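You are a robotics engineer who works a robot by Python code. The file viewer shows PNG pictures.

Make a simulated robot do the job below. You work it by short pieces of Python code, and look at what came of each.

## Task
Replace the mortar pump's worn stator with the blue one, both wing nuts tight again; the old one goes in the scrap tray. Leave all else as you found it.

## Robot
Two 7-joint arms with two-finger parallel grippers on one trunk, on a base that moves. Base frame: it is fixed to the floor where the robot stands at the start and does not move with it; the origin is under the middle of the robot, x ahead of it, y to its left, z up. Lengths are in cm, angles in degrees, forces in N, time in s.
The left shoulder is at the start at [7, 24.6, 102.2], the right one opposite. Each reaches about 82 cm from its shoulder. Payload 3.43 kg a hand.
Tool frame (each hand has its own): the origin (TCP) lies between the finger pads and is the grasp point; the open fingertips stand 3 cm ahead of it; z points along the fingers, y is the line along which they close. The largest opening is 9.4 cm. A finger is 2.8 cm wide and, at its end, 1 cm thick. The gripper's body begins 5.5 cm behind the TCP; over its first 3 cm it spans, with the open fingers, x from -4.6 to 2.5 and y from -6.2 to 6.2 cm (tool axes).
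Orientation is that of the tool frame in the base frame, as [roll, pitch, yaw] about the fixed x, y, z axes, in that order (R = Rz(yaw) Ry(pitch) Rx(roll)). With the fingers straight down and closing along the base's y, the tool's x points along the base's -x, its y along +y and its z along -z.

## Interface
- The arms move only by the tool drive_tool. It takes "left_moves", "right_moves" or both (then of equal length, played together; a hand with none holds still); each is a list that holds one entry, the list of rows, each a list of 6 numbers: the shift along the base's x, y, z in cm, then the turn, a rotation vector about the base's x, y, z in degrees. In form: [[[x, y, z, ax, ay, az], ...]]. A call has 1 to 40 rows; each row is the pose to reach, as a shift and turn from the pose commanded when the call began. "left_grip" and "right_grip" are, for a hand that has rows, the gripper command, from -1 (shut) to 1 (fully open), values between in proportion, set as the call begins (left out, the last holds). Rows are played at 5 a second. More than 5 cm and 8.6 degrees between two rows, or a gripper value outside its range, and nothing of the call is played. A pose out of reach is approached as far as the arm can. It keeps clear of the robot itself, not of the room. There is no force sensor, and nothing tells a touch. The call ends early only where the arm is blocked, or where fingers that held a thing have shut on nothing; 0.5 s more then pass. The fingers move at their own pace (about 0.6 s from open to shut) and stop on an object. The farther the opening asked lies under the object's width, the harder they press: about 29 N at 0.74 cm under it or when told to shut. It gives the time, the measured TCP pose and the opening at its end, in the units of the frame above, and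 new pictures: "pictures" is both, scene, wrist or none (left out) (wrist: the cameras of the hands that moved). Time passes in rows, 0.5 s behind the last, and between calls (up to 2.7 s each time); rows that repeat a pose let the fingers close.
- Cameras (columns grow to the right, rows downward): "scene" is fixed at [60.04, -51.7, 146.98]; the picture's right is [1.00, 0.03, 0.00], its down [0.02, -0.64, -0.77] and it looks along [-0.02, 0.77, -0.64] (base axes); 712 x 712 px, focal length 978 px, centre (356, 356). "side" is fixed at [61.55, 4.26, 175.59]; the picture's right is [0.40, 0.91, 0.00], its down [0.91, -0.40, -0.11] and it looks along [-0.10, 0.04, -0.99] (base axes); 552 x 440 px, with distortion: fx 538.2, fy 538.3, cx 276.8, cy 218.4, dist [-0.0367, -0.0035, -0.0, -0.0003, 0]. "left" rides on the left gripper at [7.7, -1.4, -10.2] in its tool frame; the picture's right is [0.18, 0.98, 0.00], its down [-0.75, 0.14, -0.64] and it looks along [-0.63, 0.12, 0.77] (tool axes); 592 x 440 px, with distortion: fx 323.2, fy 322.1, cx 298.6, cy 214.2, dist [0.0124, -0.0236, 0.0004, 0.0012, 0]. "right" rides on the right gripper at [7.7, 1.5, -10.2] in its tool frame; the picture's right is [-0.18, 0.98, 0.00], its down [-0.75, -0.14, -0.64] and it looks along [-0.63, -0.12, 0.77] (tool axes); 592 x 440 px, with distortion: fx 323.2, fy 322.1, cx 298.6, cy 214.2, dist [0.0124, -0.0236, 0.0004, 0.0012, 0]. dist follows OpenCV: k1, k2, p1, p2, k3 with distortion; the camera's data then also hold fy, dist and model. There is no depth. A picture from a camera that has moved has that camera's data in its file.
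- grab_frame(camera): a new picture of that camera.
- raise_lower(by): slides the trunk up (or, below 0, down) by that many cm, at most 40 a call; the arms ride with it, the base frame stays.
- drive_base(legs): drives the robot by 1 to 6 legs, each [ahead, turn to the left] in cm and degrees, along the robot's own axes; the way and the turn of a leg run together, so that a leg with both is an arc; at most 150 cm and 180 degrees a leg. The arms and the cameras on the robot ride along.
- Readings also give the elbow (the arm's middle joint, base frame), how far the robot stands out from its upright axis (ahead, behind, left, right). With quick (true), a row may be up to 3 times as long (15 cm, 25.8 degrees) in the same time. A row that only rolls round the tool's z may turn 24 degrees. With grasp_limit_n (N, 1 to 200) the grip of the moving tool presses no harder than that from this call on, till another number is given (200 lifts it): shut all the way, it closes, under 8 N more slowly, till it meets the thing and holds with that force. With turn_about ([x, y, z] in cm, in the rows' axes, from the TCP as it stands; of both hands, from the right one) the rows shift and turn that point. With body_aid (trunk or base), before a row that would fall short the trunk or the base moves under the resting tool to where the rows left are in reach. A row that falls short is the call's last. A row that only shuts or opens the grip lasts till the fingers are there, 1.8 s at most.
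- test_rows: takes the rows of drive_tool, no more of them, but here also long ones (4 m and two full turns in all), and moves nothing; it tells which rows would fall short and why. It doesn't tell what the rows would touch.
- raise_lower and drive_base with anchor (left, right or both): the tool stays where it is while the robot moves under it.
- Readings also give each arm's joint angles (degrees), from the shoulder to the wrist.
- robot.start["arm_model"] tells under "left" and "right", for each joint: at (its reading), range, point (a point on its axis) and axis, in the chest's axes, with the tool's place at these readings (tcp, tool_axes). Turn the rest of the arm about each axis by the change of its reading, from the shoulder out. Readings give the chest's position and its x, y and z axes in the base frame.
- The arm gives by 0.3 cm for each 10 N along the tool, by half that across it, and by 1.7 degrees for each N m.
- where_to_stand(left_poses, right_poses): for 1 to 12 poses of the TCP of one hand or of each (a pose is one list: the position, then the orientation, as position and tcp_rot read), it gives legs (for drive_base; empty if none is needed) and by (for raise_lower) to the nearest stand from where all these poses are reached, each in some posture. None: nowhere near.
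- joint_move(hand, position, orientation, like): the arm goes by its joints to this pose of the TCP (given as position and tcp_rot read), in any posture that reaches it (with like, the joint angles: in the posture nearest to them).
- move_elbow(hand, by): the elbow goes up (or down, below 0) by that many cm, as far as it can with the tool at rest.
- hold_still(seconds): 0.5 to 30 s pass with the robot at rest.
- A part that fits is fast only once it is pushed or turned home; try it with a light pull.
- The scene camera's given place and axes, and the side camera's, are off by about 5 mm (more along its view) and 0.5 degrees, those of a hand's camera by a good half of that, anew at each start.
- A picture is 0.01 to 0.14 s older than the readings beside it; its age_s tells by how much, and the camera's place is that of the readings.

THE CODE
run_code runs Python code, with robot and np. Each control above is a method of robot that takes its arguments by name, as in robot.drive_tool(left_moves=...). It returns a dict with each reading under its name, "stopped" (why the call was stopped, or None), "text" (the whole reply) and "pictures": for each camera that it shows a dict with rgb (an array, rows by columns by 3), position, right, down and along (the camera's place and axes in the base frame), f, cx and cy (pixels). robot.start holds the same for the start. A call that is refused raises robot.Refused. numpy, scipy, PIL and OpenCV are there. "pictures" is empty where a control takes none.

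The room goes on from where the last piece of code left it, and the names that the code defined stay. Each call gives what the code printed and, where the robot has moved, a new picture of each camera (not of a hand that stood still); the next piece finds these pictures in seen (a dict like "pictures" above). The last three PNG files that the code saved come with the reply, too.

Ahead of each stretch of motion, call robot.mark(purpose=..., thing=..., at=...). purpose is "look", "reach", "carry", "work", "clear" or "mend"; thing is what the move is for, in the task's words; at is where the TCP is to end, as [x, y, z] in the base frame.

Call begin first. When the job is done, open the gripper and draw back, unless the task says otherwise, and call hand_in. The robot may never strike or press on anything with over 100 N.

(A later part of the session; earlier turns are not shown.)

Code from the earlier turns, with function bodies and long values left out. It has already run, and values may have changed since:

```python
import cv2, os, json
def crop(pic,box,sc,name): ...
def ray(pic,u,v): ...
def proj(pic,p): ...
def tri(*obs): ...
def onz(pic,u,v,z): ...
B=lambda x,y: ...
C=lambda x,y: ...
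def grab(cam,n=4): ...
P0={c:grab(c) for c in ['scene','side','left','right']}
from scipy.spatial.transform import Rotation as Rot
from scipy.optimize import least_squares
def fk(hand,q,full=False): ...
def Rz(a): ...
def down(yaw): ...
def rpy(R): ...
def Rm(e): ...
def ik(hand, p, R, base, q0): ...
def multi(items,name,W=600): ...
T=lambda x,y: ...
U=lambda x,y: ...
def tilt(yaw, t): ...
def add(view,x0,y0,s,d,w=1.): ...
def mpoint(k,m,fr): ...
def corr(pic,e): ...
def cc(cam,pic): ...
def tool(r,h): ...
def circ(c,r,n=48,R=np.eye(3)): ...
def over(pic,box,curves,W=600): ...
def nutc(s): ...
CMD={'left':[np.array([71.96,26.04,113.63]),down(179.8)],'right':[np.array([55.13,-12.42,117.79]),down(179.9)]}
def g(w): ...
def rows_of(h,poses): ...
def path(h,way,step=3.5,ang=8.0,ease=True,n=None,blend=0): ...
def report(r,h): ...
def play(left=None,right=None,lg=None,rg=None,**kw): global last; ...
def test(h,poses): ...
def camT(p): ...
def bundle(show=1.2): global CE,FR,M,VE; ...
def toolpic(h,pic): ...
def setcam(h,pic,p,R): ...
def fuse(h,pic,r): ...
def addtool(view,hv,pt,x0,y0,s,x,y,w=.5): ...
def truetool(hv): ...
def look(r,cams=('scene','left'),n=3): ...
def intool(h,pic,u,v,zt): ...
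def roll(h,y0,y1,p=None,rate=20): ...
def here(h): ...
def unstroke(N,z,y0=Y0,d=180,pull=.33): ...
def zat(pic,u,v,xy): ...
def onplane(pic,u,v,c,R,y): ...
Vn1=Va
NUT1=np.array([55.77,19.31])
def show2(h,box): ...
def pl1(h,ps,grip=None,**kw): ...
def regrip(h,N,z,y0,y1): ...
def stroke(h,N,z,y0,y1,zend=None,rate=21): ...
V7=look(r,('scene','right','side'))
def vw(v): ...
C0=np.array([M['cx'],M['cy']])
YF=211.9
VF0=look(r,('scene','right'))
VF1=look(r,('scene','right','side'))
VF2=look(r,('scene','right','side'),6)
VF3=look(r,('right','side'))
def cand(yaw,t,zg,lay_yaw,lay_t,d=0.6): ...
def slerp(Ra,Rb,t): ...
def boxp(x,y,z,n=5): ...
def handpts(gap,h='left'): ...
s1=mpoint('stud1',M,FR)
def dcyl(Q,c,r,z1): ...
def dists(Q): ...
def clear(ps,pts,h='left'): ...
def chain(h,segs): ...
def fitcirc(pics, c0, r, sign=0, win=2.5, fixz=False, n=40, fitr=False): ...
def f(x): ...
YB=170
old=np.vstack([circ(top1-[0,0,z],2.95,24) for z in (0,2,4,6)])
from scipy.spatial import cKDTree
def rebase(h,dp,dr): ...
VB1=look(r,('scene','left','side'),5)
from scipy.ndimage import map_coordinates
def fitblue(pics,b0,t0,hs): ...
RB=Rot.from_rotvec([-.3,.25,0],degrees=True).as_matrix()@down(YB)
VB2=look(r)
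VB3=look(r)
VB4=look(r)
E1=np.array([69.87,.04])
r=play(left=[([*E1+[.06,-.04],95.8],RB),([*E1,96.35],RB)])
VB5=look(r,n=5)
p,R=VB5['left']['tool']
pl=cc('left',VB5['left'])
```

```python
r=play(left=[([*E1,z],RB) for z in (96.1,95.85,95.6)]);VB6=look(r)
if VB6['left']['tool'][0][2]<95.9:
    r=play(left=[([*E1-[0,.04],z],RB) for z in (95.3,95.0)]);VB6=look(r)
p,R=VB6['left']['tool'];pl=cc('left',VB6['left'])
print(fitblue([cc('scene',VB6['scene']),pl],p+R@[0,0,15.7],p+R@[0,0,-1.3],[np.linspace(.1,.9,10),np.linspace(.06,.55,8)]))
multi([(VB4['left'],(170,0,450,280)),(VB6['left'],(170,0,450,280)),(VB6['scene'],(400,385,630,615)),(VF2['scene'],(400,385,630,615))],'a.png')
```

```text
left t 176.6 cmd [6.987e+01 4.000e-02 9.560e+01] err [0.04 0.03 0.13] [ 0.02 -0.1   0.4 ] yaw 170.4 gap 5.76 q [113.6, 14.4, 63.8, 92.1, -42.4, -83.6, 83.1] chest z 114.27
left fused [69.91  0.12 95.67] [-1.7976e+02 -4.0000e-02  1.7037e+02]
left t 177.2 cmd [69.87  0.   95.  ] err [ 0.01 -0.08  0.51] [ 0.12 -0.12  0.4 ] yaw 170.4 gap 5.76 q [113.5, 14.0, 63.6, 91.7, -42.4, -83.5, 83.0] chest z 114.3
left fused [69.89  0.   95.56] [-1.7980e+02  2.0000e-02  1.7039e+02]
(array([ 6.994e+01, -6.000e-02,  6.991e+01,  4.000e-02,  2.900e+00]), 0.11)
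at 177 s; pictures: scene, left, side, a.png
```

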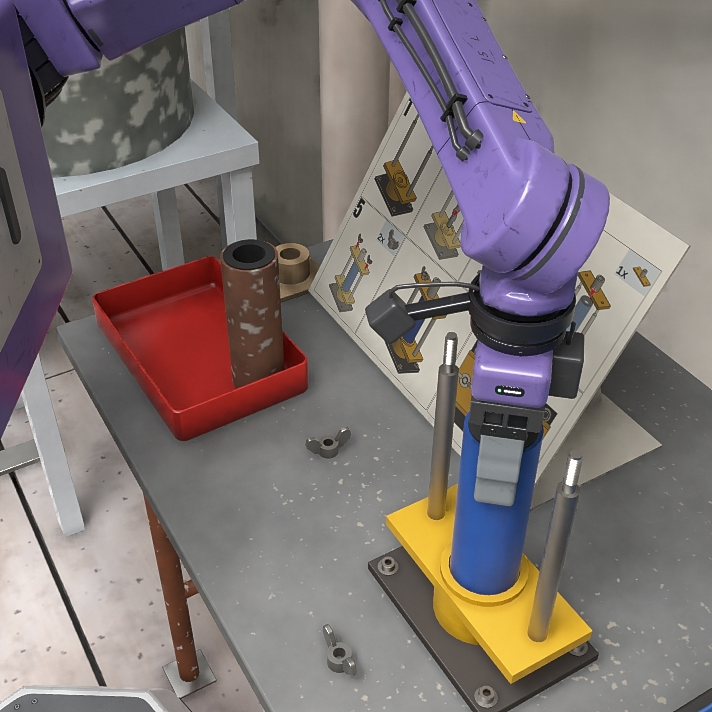

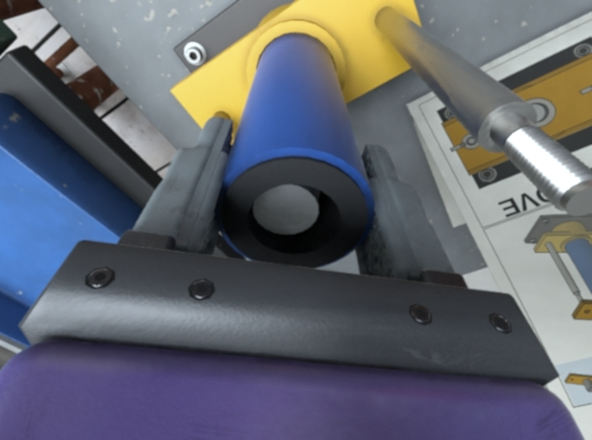

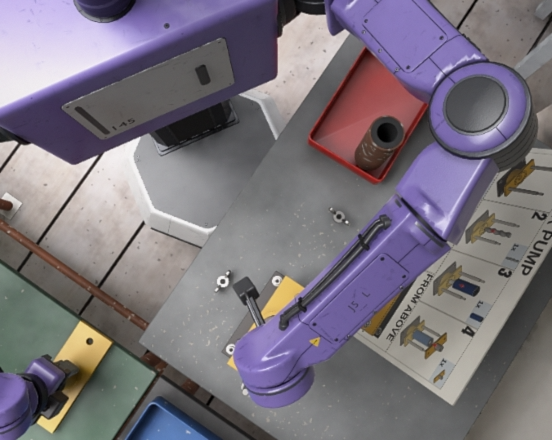

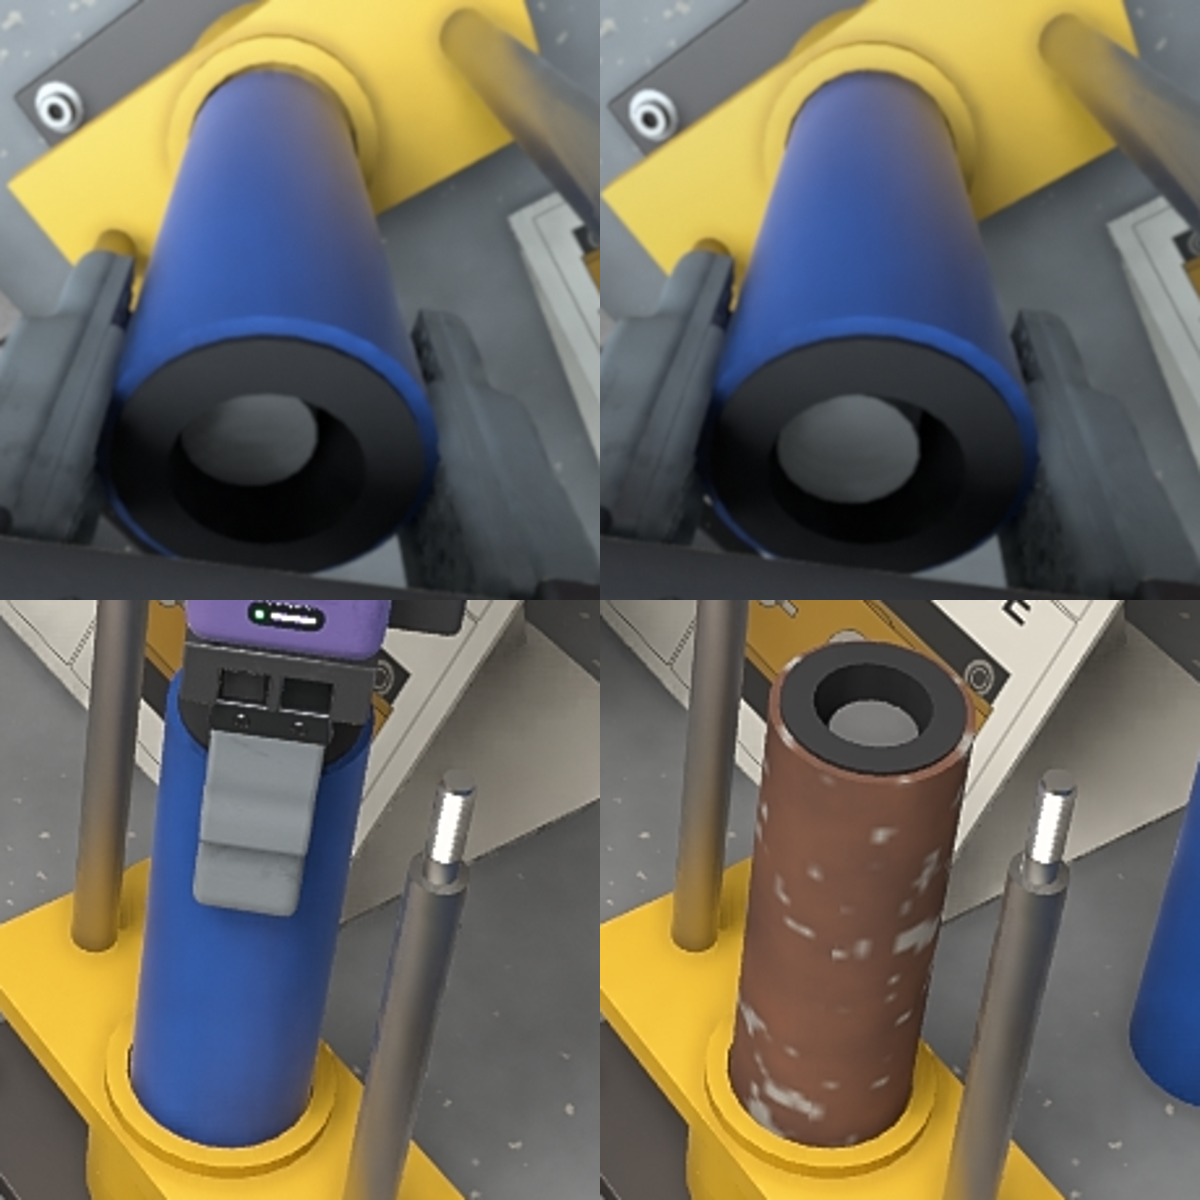

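```python
def shift(a,b,box):
    A=cv2.cvtColor(a['rgb'],cv2.COLOR_RGB2GRAY)[box[1]:box[3],box[0]:box[2]].astype(np.float32);B_=cv2.cvtColor(b['rgb'],cv2.COLOR_RGB2GRAY).astype(np.float32)
    m=25;x0=max(box[0]-m,0);y0=max(box[1]-m,0);res=cv2.matchTemplate(B_[y0:box[3]+m,x0:box[2]+m],A,cv2.TM_CCOEFF_NORMED);loc=cv2.minMaxLoc(res)[3]
    W=np.array([[1,0,x0+loc[0]],[0,1,y0+loc[1]]],np.float32)
    c,W=cv2.findTransformECC(A,B_,W,cv2.MOTION_TRANSLATION,(3,60,1e-5),None,1);return (W[:,2]-box[:2]).round(2),round(c,3)
r=play(left=[([*E1-[0,.04],z],RB) for z in (95.5,95.83)]);VB7=look(r)
print('finger shift px',shift(VB6['scene'],VB7['scene'],(470,470,525,512)))
print('flange corner in hand cam',shift(VB6['left'],VB7['left'],(490,100,590,215)))
multi([(VB6['left'],(170,0,450,280)),(VB7['left'],(170,0,450,280)),(VB6['scene'],(400,385,630,615)),(VB7['scene'],(400,385,630,615))],'a.png')
```

```text
left t 178.0 cmd [69.87  0.   95.83] err [ 0.04  0.07 -0.02] [ 0.02 -0.1   0.4 ] yaw 170.4 gap 5.76 q [114.0, 14.3, 63.6, 92.1, -41.9, -83.5, 82.9] chest z 114.32
left fused [6.989e+01 2.000e-02 9.579e+01] [-1.7973e+02 -2.0000e-02  1.7040e+02]
finger shift px (array([-0.29, -2.99]), 0.995)
flange corner in hand cam (array([-4.15, -0.62]), 0.899)
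at 178 s; pictures: scene, side, a.png
```

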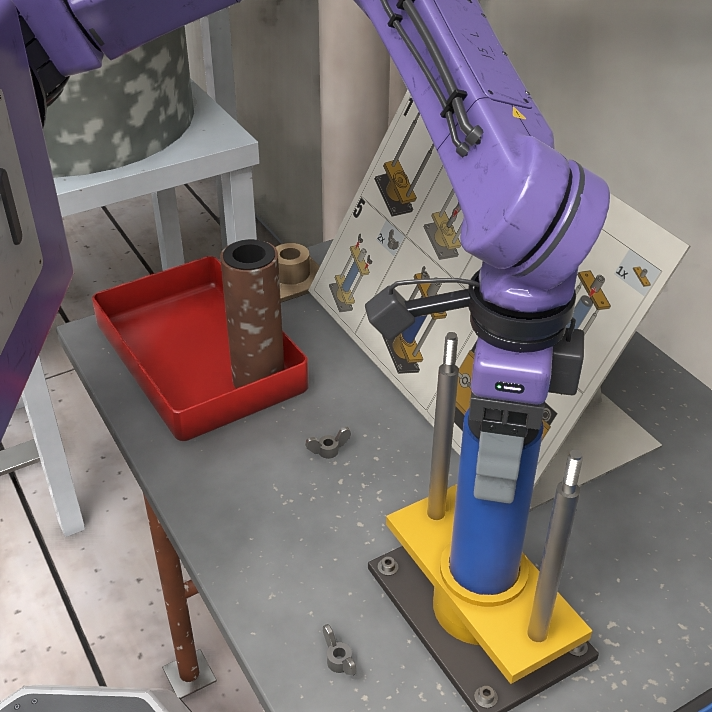

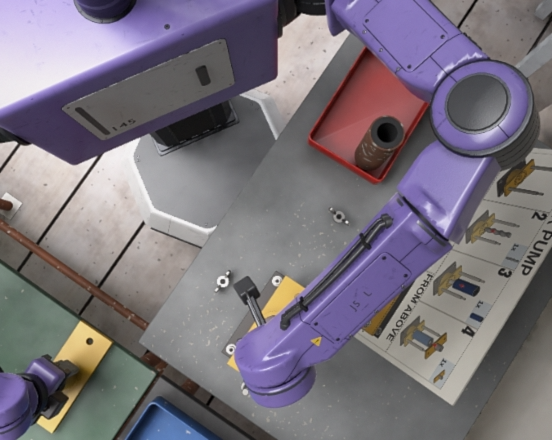

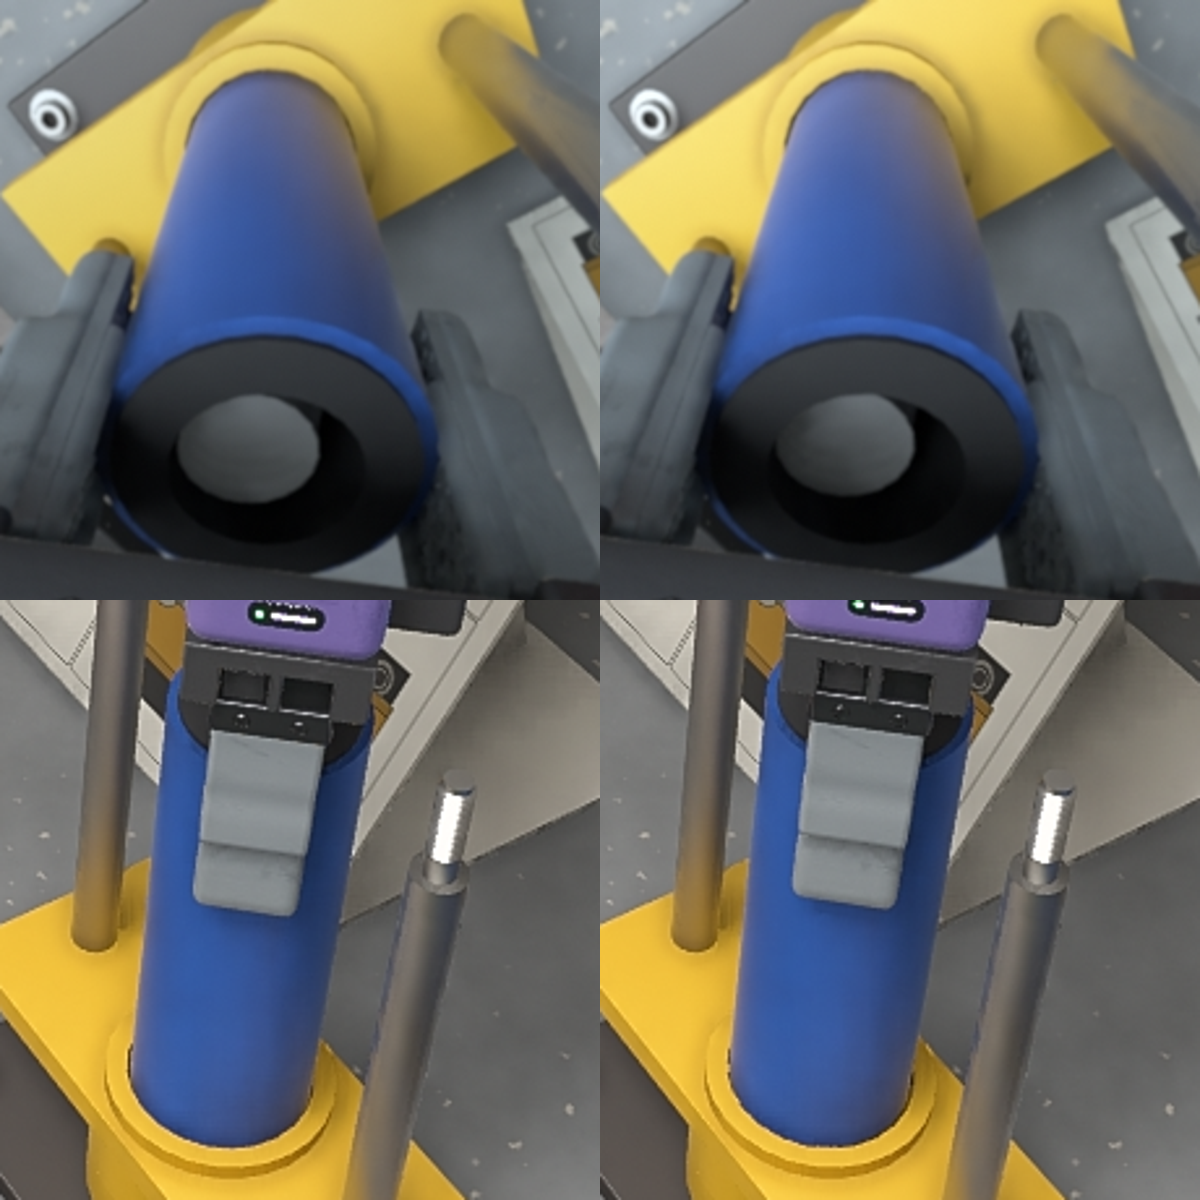

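```python
def depth(V):
    # rotor tip against the stator's bore, as the hand camera sees it (px)
    return shift(VB6['left'],V['left'],(262,218,316,240))
print(depth(VB7))
r=play(left=[([*E1,z],RB) for z in (96.6,97.6,98.0,97.4,96.7,96.35)]);V=look(r)
p,R=V['left']['tool'];fb=fitblue([cc('scene',V['scene']),cc('left',V['left'])],p+R@[0,0,15.7],p+R@[0,0,-1.3],[np.linspace(.1,.9,10),np.linspace(.06,.55,8)]);print(fb)
d=np.array([69.93,-.03])-fb[0][:2];print(d);assert np.abs(d).max()<.25
E2=E1+.8*d
r=play(left=[([*E2,z],RB) for z in (96.3,96.1,95.85,95.6)]);V=look(r);print(depth(V))
if V['left']['tool'][0][2]<95.9:
    r=play(left=[([*E2,z],RB) for z in (95.2,94.8,94.5)]);VB8=look(r);print(depth(VB8))
    multi([(VB6['left'],(170,0,450,280)),(VB8['left'],(170,0,450,280))],'a.png')
```

```text
(array([-1.47, -3.55]), 0.99)
left t 179.6 cmd [6.987e+01 4.000e-02 9.635e+01] err [ 0.13 -0.02 -0.05] [ 0.02 -0.1   0.4 ] yaw 170.4 gap 5.76 q [113.9, 14.5, 64.6, 91.9, -41.7, -84.8, 83.4] chest z 114.3
left fused [6.991e+01 6.000e-02 9.629e+01] [-1.7968e+02 -1.0000e-02  1.7043e+02]
(array([ 6.998e+01, -4.000e-02,  6.995e+01,  1.000e-01,  2.900e+00]), 0.11)
[-0.05  0.01]
left t 180.7 cmd [6.983e+01 5.000e-02 9.560e+01] err [ 0.17  0.1  -0.03] [ 0.02 -0.1   0.4 ] yaw 170.4 gap 5.76 q [113.4, 14.4, 64.0, 92.0, -42.5, -83.8, 83.2] chest z 114.31
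left fused [70.    0.18 95.57] [-179.72    0.    170.44]
(array([-2.5 , -0.35]), 0.998)
left t 181.5 cmd [6.983e+01 5.000e-02 9.450e+01] err [0.04 0.04 1.05] [ 0.28 -0.35  0.4 ] yaw 170.4 gap 5.76 q [113.4, 13.9, 63.7, 91.5, -42.4, -83.7, 83.0] chest z 114.34
left fused [6.994e+01 5.000e-02 9.559e+01] [1.7998e+02 1.2000e-01 1.7043e+02]
(array([-0.75, -0.02]), 1.0)
at 181 s; pictures: scene, side, a.png
```

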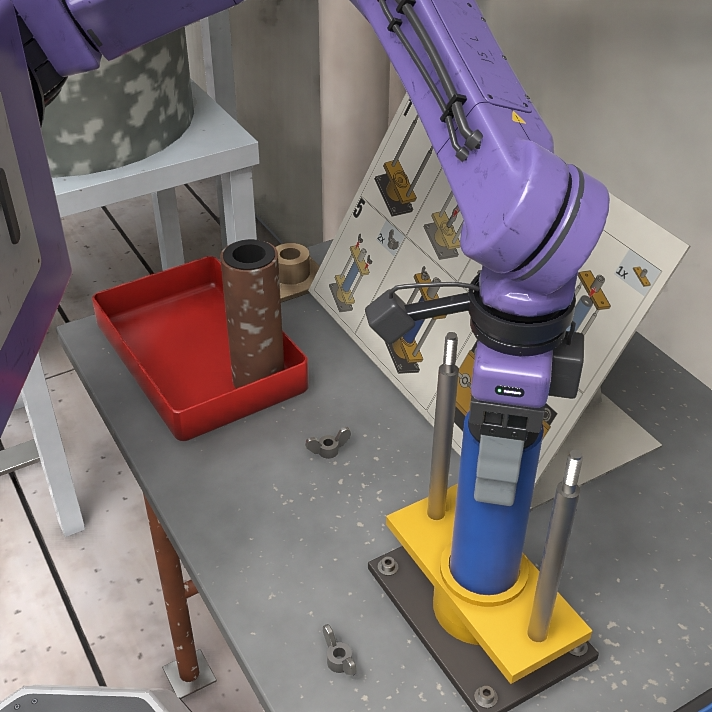

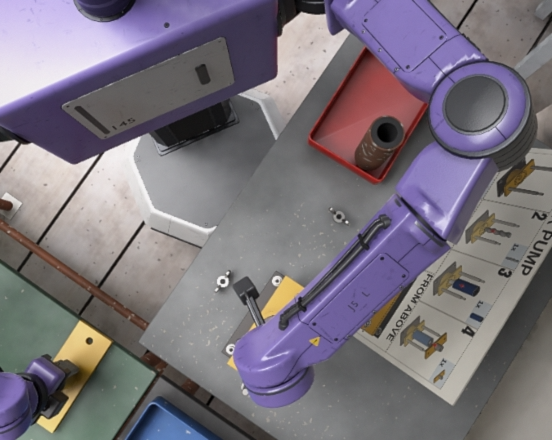

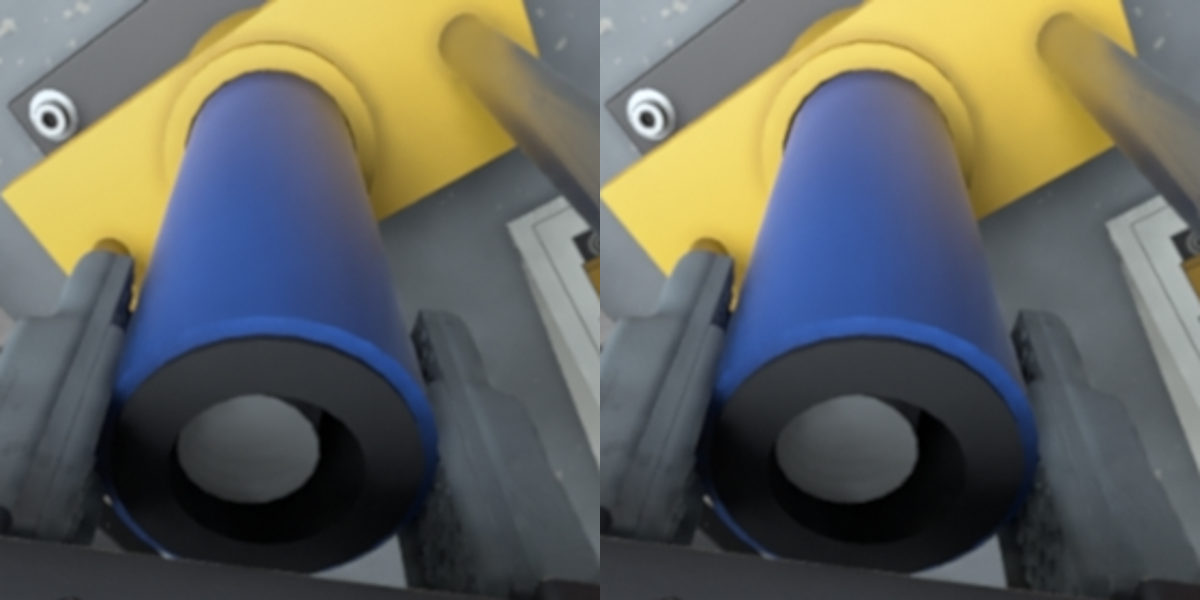

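```python
pl=cc('left',Vn1['left']);a=onz(pl,335.5,30,76.6);b=onz(pl,303.5,119,76.6);YN1=np.degrees(np.arctan2(*(a-b)[1::-1]))%360;print(a,b,YN1)
sdn=cc('side',VB1['side']);print(fitcirc([cc('scene',VB1['scene']),pl],[*NUT1,75.1],.52,1,fitr=True,win=1.5))
segs=chain('left',[([([*E1,106.5],down(YB))],dict(step=3.2)),
 ([([60,14,104],down(190)),([*NUT1,93],down(YN1)),([*NUT1,81.5],down(YN1))],dict(step=3.2,blend=1.5))])
clear(segs[0]+segs[1],handpts(7.6))
print(min(float(cKDTree(old).query(q+handpts(7.6)@Rq.T)[0].min()) for q,Rq in segs[1]+[(np.array([*NUT1,77]),down(YN1))]))
t=robot.test_rows(left_moves=[rows_of('left',segs[0]+segs[1]+[([*NUT1,77],down(YN1))])])['text'];print(t);assert 'every row' in t
robot.mark(purpose='clear',thing='blue stator',at=[*C0,106.5])
r=play(left=[([*E2,95.3],RB),([*E2,95.55],RB)]);
r=play(left=[here('left')]+path('left',[([*E1,106.5],down(YB))],step=3.2),lg=g(7.6))
robot.mark(purpose='reach',thing='left wing nut',at=[*NUT1,77.05])
r=play(left=segs[1],lg=g(4.4));VC=look(r,('scene','left','side','right'),5)
print('top',fitcirc([cc('scene',VC['scene']),cc('side',VC['side'])],[*C0,97],1.62,1,fitr=True))
multi([(VC['scene'],(400,385,630,615)),(VF2['scene'],(400,385,630,615)),(VF3['right'],(60,0,540,300)),(VC['right'],(60,0,540,300))],'a.png')
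```

```text
[53.89 18.39 76.6 ] [57.25 19.95 76.6 ] 204.90476880809516
(array([55.76, 19.3 , 75.11]), 0.52, 0.11)
{'rod1': (1.6, 9), 'rod2': (2.1, 0), 'rotor': (2.1, 0), 'blue': (10.4, 0), 'board': (10.1, 19), 'tray': (3.4, 19), 'table': (4.6, 19), 'low': (9.3, 19), 'nut1': (2.2, 19), 'chest': (8.0, 17)}
wrist dist 28.1 49.2
3.4274376998934053
every row is in reach
left t 182.1 cmd [6.983e+01 5.000e-02 9.555e+01] err [0.04 0.04 0.  ] [ 0.27 -0.45  0.4 ] yaw 170.4 gap 5.73 q [113.9, 14.0, 63.5, 92.0, -42.4, -83.4, 83.0] chest z 114.25
left t 184.1 cmd [6.987e+01 4.000e-02 1.065e+02] err [-0.12  0.06 -0.04] [-0.15 -0.28  0.3 ] yaw 170.3 gap 7.58 q [123.3, 15.0, 68.8, 88.6, -28.0, -97.0, 84.9] chest z 114.38
left t 188.1 cmd [55.77 19.31 81.5 ] err [0.01 0.14 0.03] [-0.13  0.05  0.1 ] yaw -155.0 gap 4.36 q [112.9, 51.1, 38.2, 132.7, -85.0, -65.5, 122.1] chest z 114.36
left fused [55.78 19.45 81.49] [-1.7991e+02 -2.0000e-02 -1.5495e+02]
right fused [ 62.22 -35.99  85.26] [-179.97    0.19 -148.3 ]
top (array([ 6.991e+01, -5.000e-02,  9.700e+01]), 1.66, 0.11)
at 188 s; pictures: scene, left, side, a.png
```

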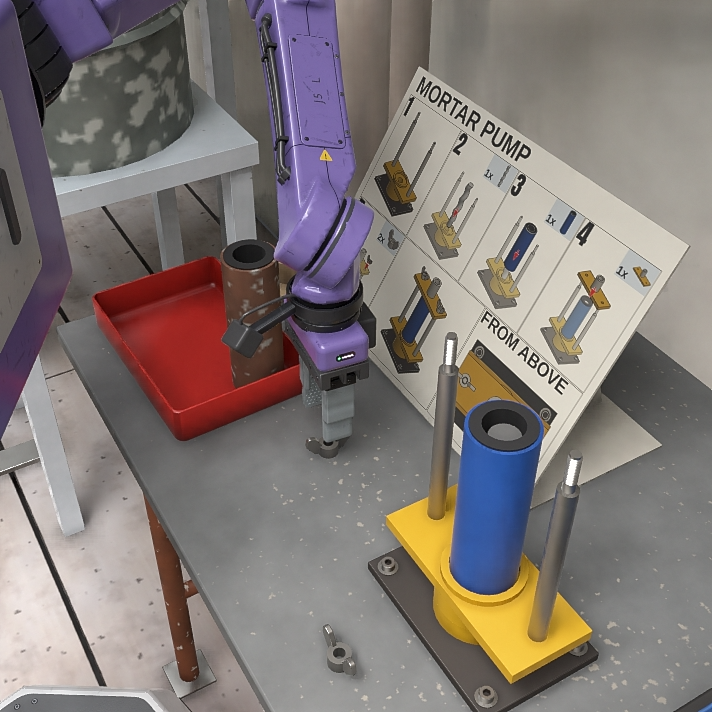

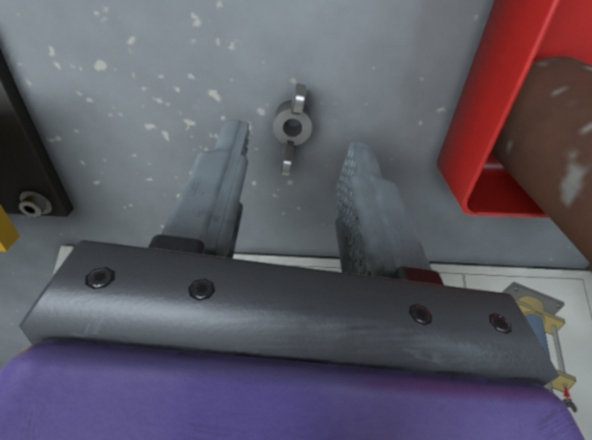

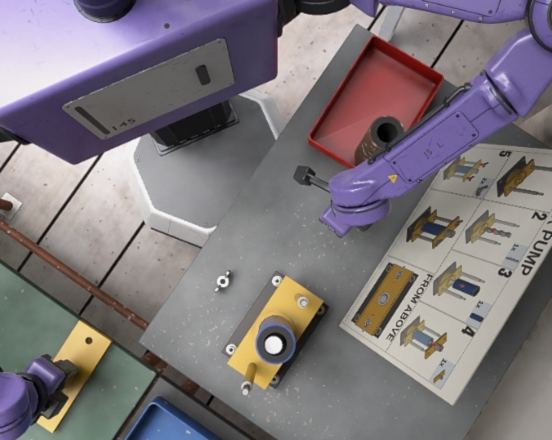

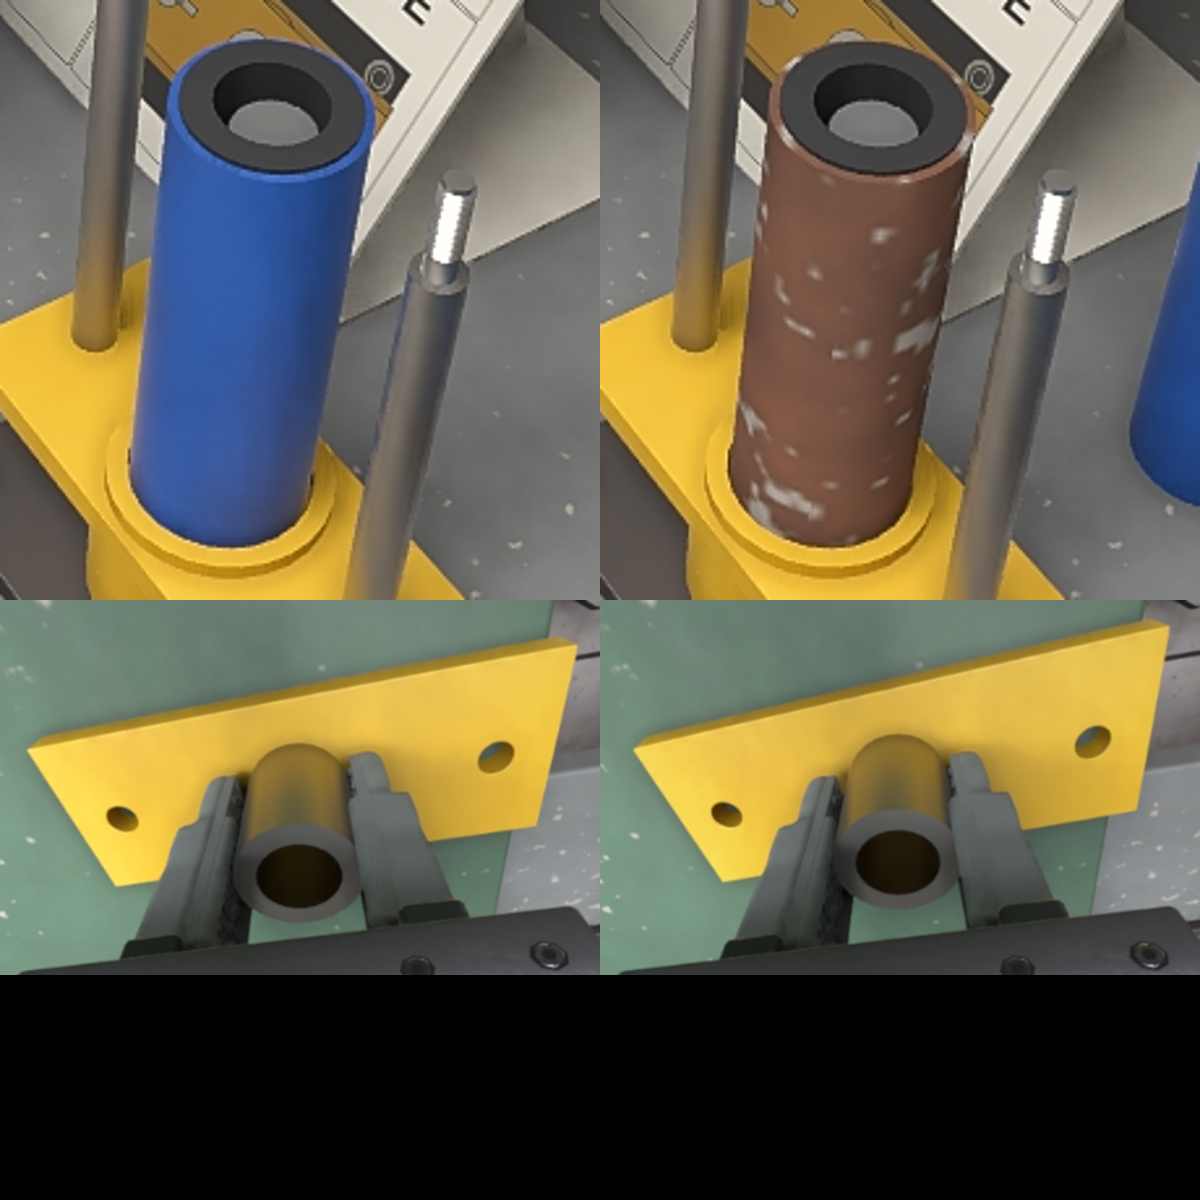

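```python
from scipy.ndimage import gaussian_filter
FW,FL=3.41,9.19
def flange_model():
    P_=[];T_=[]
    for sx in(-1,1):
        for y in np.linspace(-8.8,8.8,23): P_.append([sx*FW,y,0]);T_.append([0,1,0])
        for x in np.linspace(-3,3,11): P_.append([x,sx*FL,0]);T_.append([1,0,0])
    for c,rad,n in [([0,7.2,0],.62,14),([0,-7.2,0],.62,14),([0,0,5.05],1.26,24)]:
        for t in np.linspace(0,2*np.pi,n+1)[:-1]: P_.append(np.array(c)+[rad*np.cos(t),rad*np.sin(t),0]);T_.append([-np.sin(t),np.cos(t),0])
    return np.array(P_,float),np.array(T_,float)
FP,FT=flange_model()
def edgefit(pics,c,R,Pm=FP,Tm=FT,wins=(4,2.5,1.5,1.2)):
    c=np.array(c,float);ims=[gaussian_filter(p['rgb'].astype(float),(.5,.5,0)) for p in pics]
    for win in wins:
        E=[]
        for p,im in zip(pics,ims):
            a=proj(p,c+Pm@R.T);t=proj(p,c+(Pm+.02*Tm)@R.T)-a;nn=np.c_[t[:,1],-t[:,0]];nn/=np.linalg.norm(nn,axis=1)[:,None]
            s=np.arange(-win,win+.01,.1);q=a[:,None]+s[None,:,None]*nn[:,None]
            I=np.stack([map_coordinates(im[...,k],[q[...,1],q[...,0]],order=3,mode='nearest') for k in range(3)],-1)
            d=np.linalg.norm(np.gradient(I,axis=1),axis=2);j=d.argmax(1);ok=(j>0)&(j<len(s)-1)&(d.max(1)>.5)
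            E.append((q[np.arange(len(a)),j],nn,ok))
        def f(x):
            Rr=Rot.from_rotvec(x[3:],degrees=True).as_matrix()@R
            return np.concatenate([(((proj(p,c+x[:3]+Pm@Rr.T)-e)*nn).sum(1))[ok] for p,(e,nn,ok) in zip(pics,E)])
        s_=least_squares(f,np.zeros(6),loss='cauchy',f_scale=win/5);c=c+s_.x[:3];R=Rot.from_rotvec(s_.x[3:],degrees=True).as_matrix()@R
    return c,R,round(float(np.median(np.abs(s_.fun))),2)
def flange_in_tool(V,init):
    p,R=V['right']['tool'];c,Rf,e=edgefit([cc('right',V['right'])],p+R@init[0],R@init[1])
    print('flange world',c.round(2),rpy(Rf).round(2),e,'in tool',(R.T@(c-p)).round(2));return R.T@(c-p),R.T@Rf
p,R=VF0['right']['tool'];I0=flange_in_tool(VF0,(R.T@(np.array([*C0,98.08])-p),R.T@Rz(31.9)))
I1=flange_in_tool(VF1,I0);I3=flange_in_tool(VF3,I1)
p,R=VC['right']['tool'];pr=cc('right',VC['right'])
uv=np.array([(33,149),(570,26),(537,209),(123,282),(298,262)])*.8+[60,0]-.5;obj=np.array([[-FW,-FL,0],[-FW,FL,0],[FW,FL,0],[FW,-FL,0],[0,0,5.05]])
s=least_squares(lambda x:(proj(pr,p+R@I3[0]+x[:3]+obj@(Rot.from_rotvec(x[3:],degrees=True).as_matrix()@R@I3[1]).T)-uv).ravel(),np.zeros(6));print(s.x.round(2),s.fun.round(1))
I4=flange_in_tool(VC,(I3[0]+R.T@s.x[:3],R.T@Rot.from_rotvec(s.x[3:],degrees=True).as_matrix()@R@I3[1]))
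crop({'rgb':over(pr,(60,0,540,300),[p+R@I4[0]+FP@(R@I4[1]).T],W=1200)[0]},(0,0,1200,750),1,'a.png')
```

```text
flange world [ 6.995e+01 -1.000e-02  9.818e+01] [-0.1   0.21 31.68] 0.1 in tool [-0.08  0.    3.41]
flange world [ 69.95   0.13 102.57] [ 0.05  0.6  31.81] 0.15 in tool [-0.09 -0.01  3.5 ]
flange world [ 62.24 -36.08  81.17] [-2.000e-02  4.600e-01  3.186e+01] 0.16 in tool [-0.08 -0.    3.71]
[-0.14 -0.08 -0.47  0.41 -0.68  1.91] [ 0.3 -1.  -0.5 -1.4 -0.6  1.2  0.5  0.3  0.5  1. ]
flange world [ 62.16 -36.03  81.11] [-0.11  0.34 33.54] 0.12 in tool [ 0.08 -0.    4.14]
at 188 s; pictures: a.png
```

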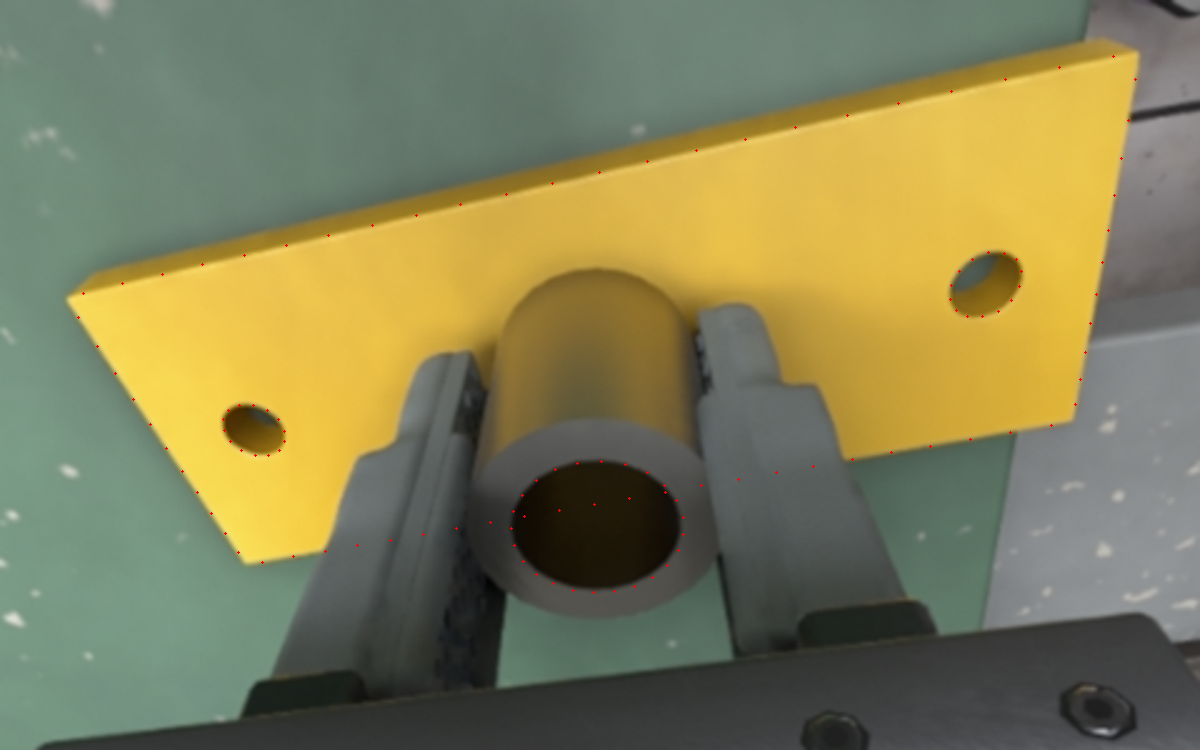

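```python
RFT=Rm([-.1,.2,31.8]);CFT=np.array([69.94,-.03])
def tool_for(I,z): 
    Rt=RFT@I[1].T;return np.array([*CFT,z])-Rt@I[0],Rt
ph,Rh=tool_for(I4,102.3);ph=ph-[.13,0,.1];print(ph,rpy(Rh))
ps=path('right',[([62,-35,91],down(YF)),([64,-16,107],Rh),(ph+[-.8,-1,3.5],Rh),(ph,Rh)],step=3,blend=1.3)
t=robot.test_rows(right_moves=[rows_of('right',ps)])['text'];print(t);assert 'every row' in t
flp=I4[0]+boxp((-3.4,3.4),(-9.2,9.2),(-1.7,0),12)@I4[1].T;clear(ps[:-1],flp,'right')
robot.mark(purpose='carry',thing='top flange',at=[*C0,102.3])
r=play(right=ps);VG=look(r,('scene','right','side'),5)
I5=flange_in_tool(VG,(I4[0]+[0,0,.12],I4[1]))
multi([(VF1['right'],(60,0,540,300)),(VG['right'],(60,0,540,300)),(VF1['scene'],(390,260,660,530)),(VG['scene'],(390,260,660,530))],'a.png')
```

```text
[6.98588010e+01 3.17647732e-03 1.06342572e+02] [-179.98350785    0.32450315 -150.04497682]
every row is in reach
{'rod1': (1.6, 16), 'rod2': (1.6, 16), 'rotor': (5.7, 16), 'blue': (15.3, 16), 'board': (19.5, 16), 'tray': (32.7, 16), 'table': (6.6, 0), 'low': (17.4, 5), 'nut1': (28.0, 16), 'chest': (17.1, 5)}
right t 193.0 cmd [ 69.86   0.   106.34] err [ 0.28 -0.06  0.04] [-0.13  0.07 -0.06] yaw -150.1 gap 3.8 q [125.4, 12.8, 65.9, 87.0, -25.9, -94.7, 61.6] chest z 114.37
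right fused [ 7.0150e+01 -3.0000e-02  1.0632e+02] [-1.7988e+02  1.7000e-01 -1.5012e+02]
flange world [ 7.0150e+01 -4.0000e-02  1.0196e+02] [-0.29 -0.69 32.52] 0.17 in tool [0.02 0.   4.36]
at 193 s; pictures: scene, right, side, a.png
```

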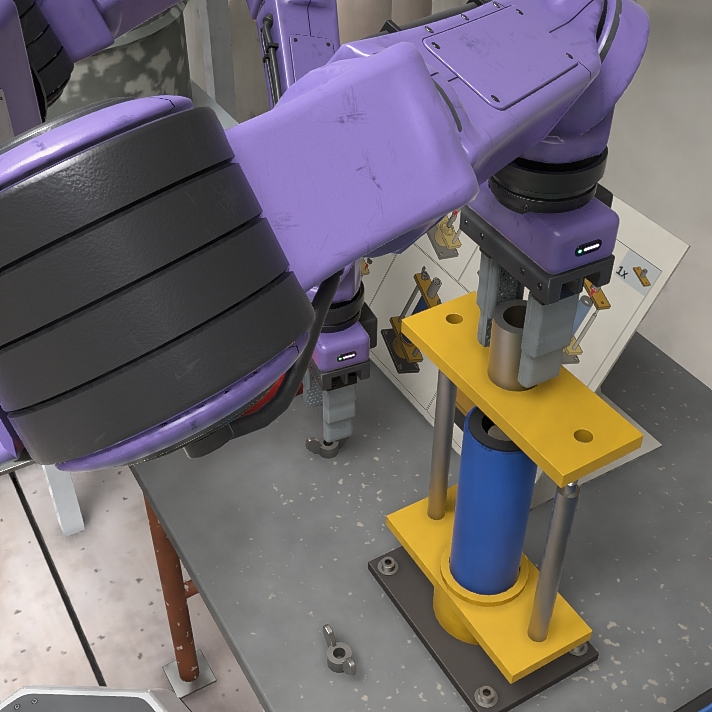

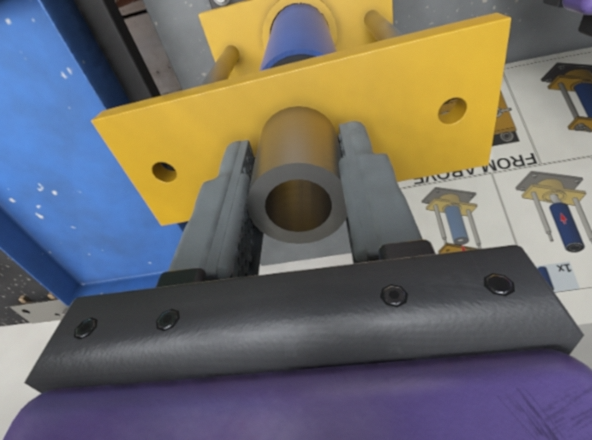

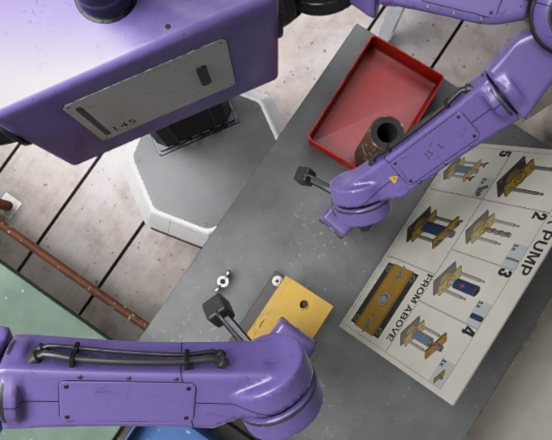

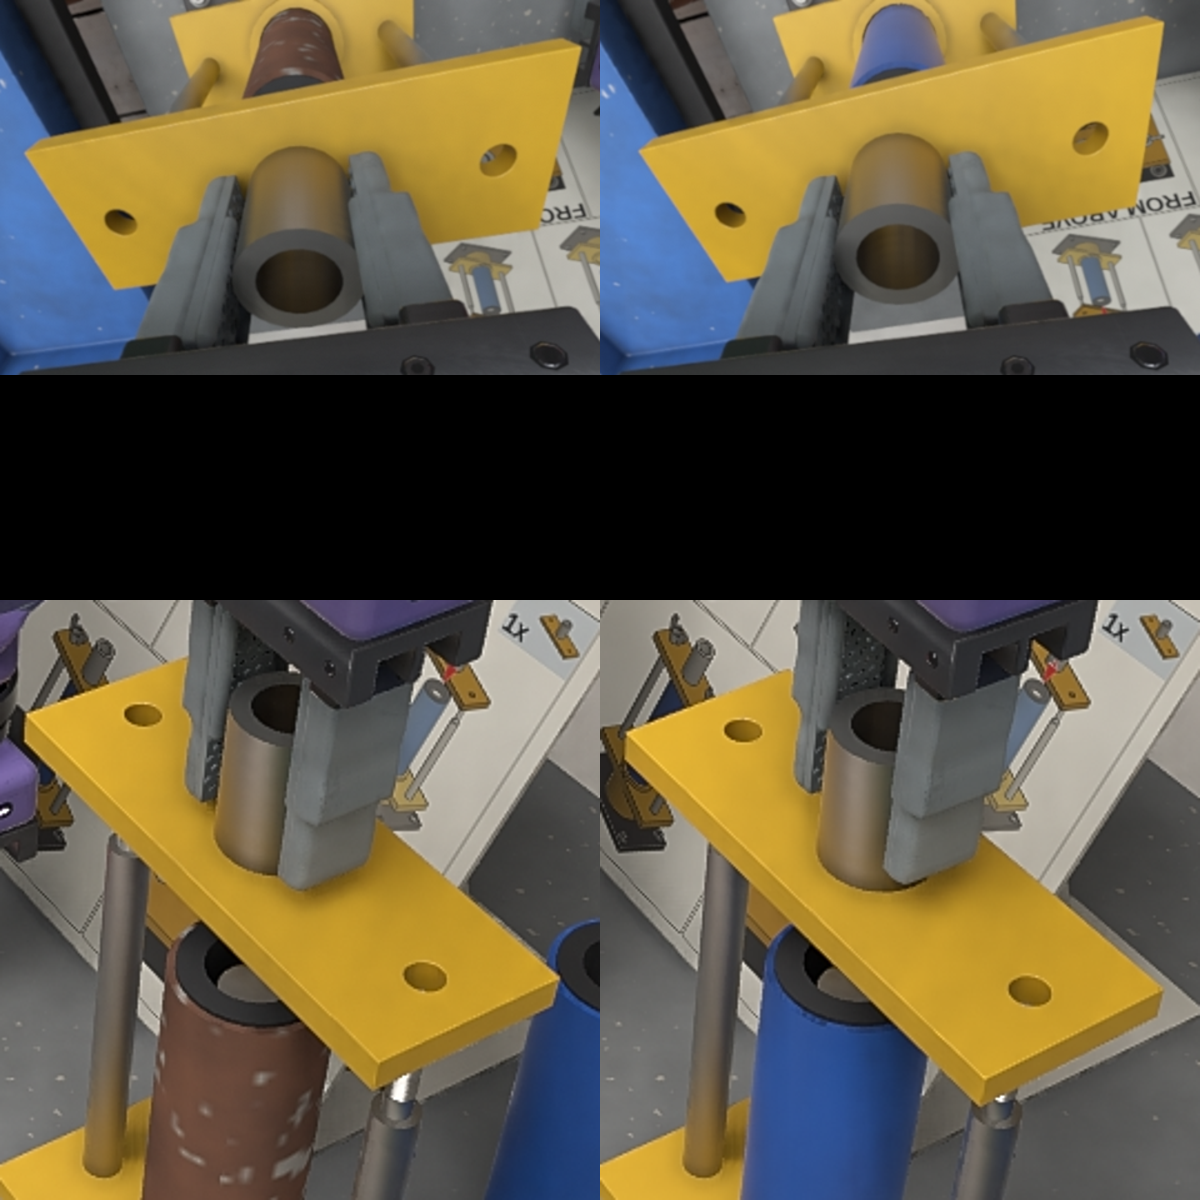

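```python
def flange_fixed(V,c,R):
    pics=[cc(k,V[k]) for k in ('scene','side') if k in V];c,R,e=edgefit(pics,c,R,wins=(3,2,1.2,1));print('fixed cams',np.round(c,2),rpy(R).round(2),e);return c,R
np.set_printoptions(suppress=True)
c0,Rf0=flange_fixed(P0,[*C0,98.08],Rz(31.9));flange_fixed(V7,c0,Rf0)
p,R=VF1['right']['tool'];flange_fixed(VF1,p+R@I1[0],R@I1[1])
p,R=VG['right']['tool'];cg,Rg=flange_fixed(VG,p+R@I5[0],R@I5[1])
multi([over(cc('scene',VG['scene']),(390,260,660,530),[cg+FP@Rg.T]),over(cc('side',VG['side']),(240,265,340,365),[cg+FP@Rg.T]),over(cc('right',VG['right']),(420,80,490,140),[circ(s1,.4)]),over(cc('right',VF1['right']),(425,98,495,158),[circ(s1,.4)])],'a.png')
```

```text
fixed cams [69.92 -0.11 98.18] [-0.03  0.3  31.88] 0.2
fixed cams [69.93 -0.05 98.13] [ 0.1   0.29 32.02] 0.1
fixed cams [ 69.99   0.08 102.5 ] [ 0.11  0.28 31.97] 0.11
fixed cams [ 70.09  -0.08 102.01] [ 0.04 -0.68 32.82] 0.1
at 193 s; pictures: a.png
```

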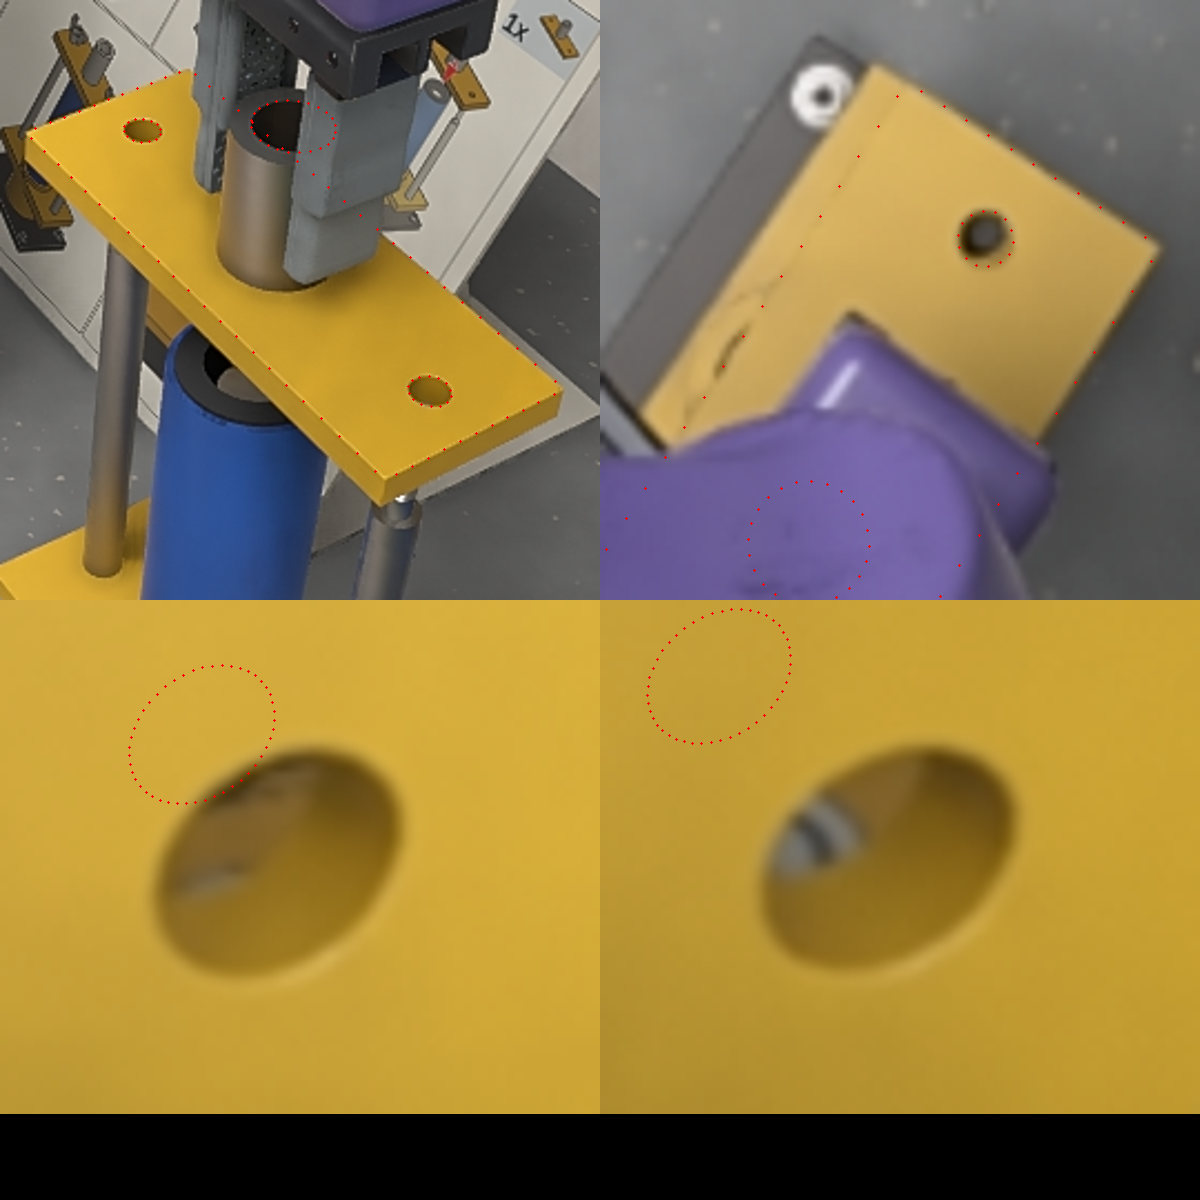

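```python
RFT=Rm([.05,.28,31.97]);CFT=np.array([69.93,-.07])
def flange_corr(cg,Rg,dz,V):
    dR=RFT@Rg.T;p=V['right']['tool'][0];tgt=np.array([*CFT,cg[2]+dz])
    return CMD['right'][0]+(tgt+dR@(p-cg)-p),dR@CMD['right'][1]
pn,Rn=flange_corr(cg+[.02,0,0],Rg,-.35,VG)
r=play(right=[(pn,Rn)]);VG2=look(r,('scene','right','side'),5)
I6=flange_in_tool(VG2,I5);cg2,Rg2=flange_fixed(VG2,[*CFT,cg[2]-.38],RFT)
```

```text
right t 193.7 cmd [ 69.74   0.05 105.99] err [ 0.38 -0.04  0.12] [ 0.03 -0.36 -0.1 ] yaw -151.0 gap 3.8 q [125.4, 12.2, 65.4, 86.8, -25.3, -94.8, 62.5] chest z 114.37
right fused [ 70.04   0.   106.07] [-179.78   -0.41 -151.04]
flange world [ 70.    -0.04 101.68] [-0.36 -0.11 31.72] 0.19 in tool [0.02 0.   4.39]
fixed cams [ 69.94  -0.09 101.63] [-0.12  0.18 31.99] 0.11
at 194 s; pictures: scene, right, side
```

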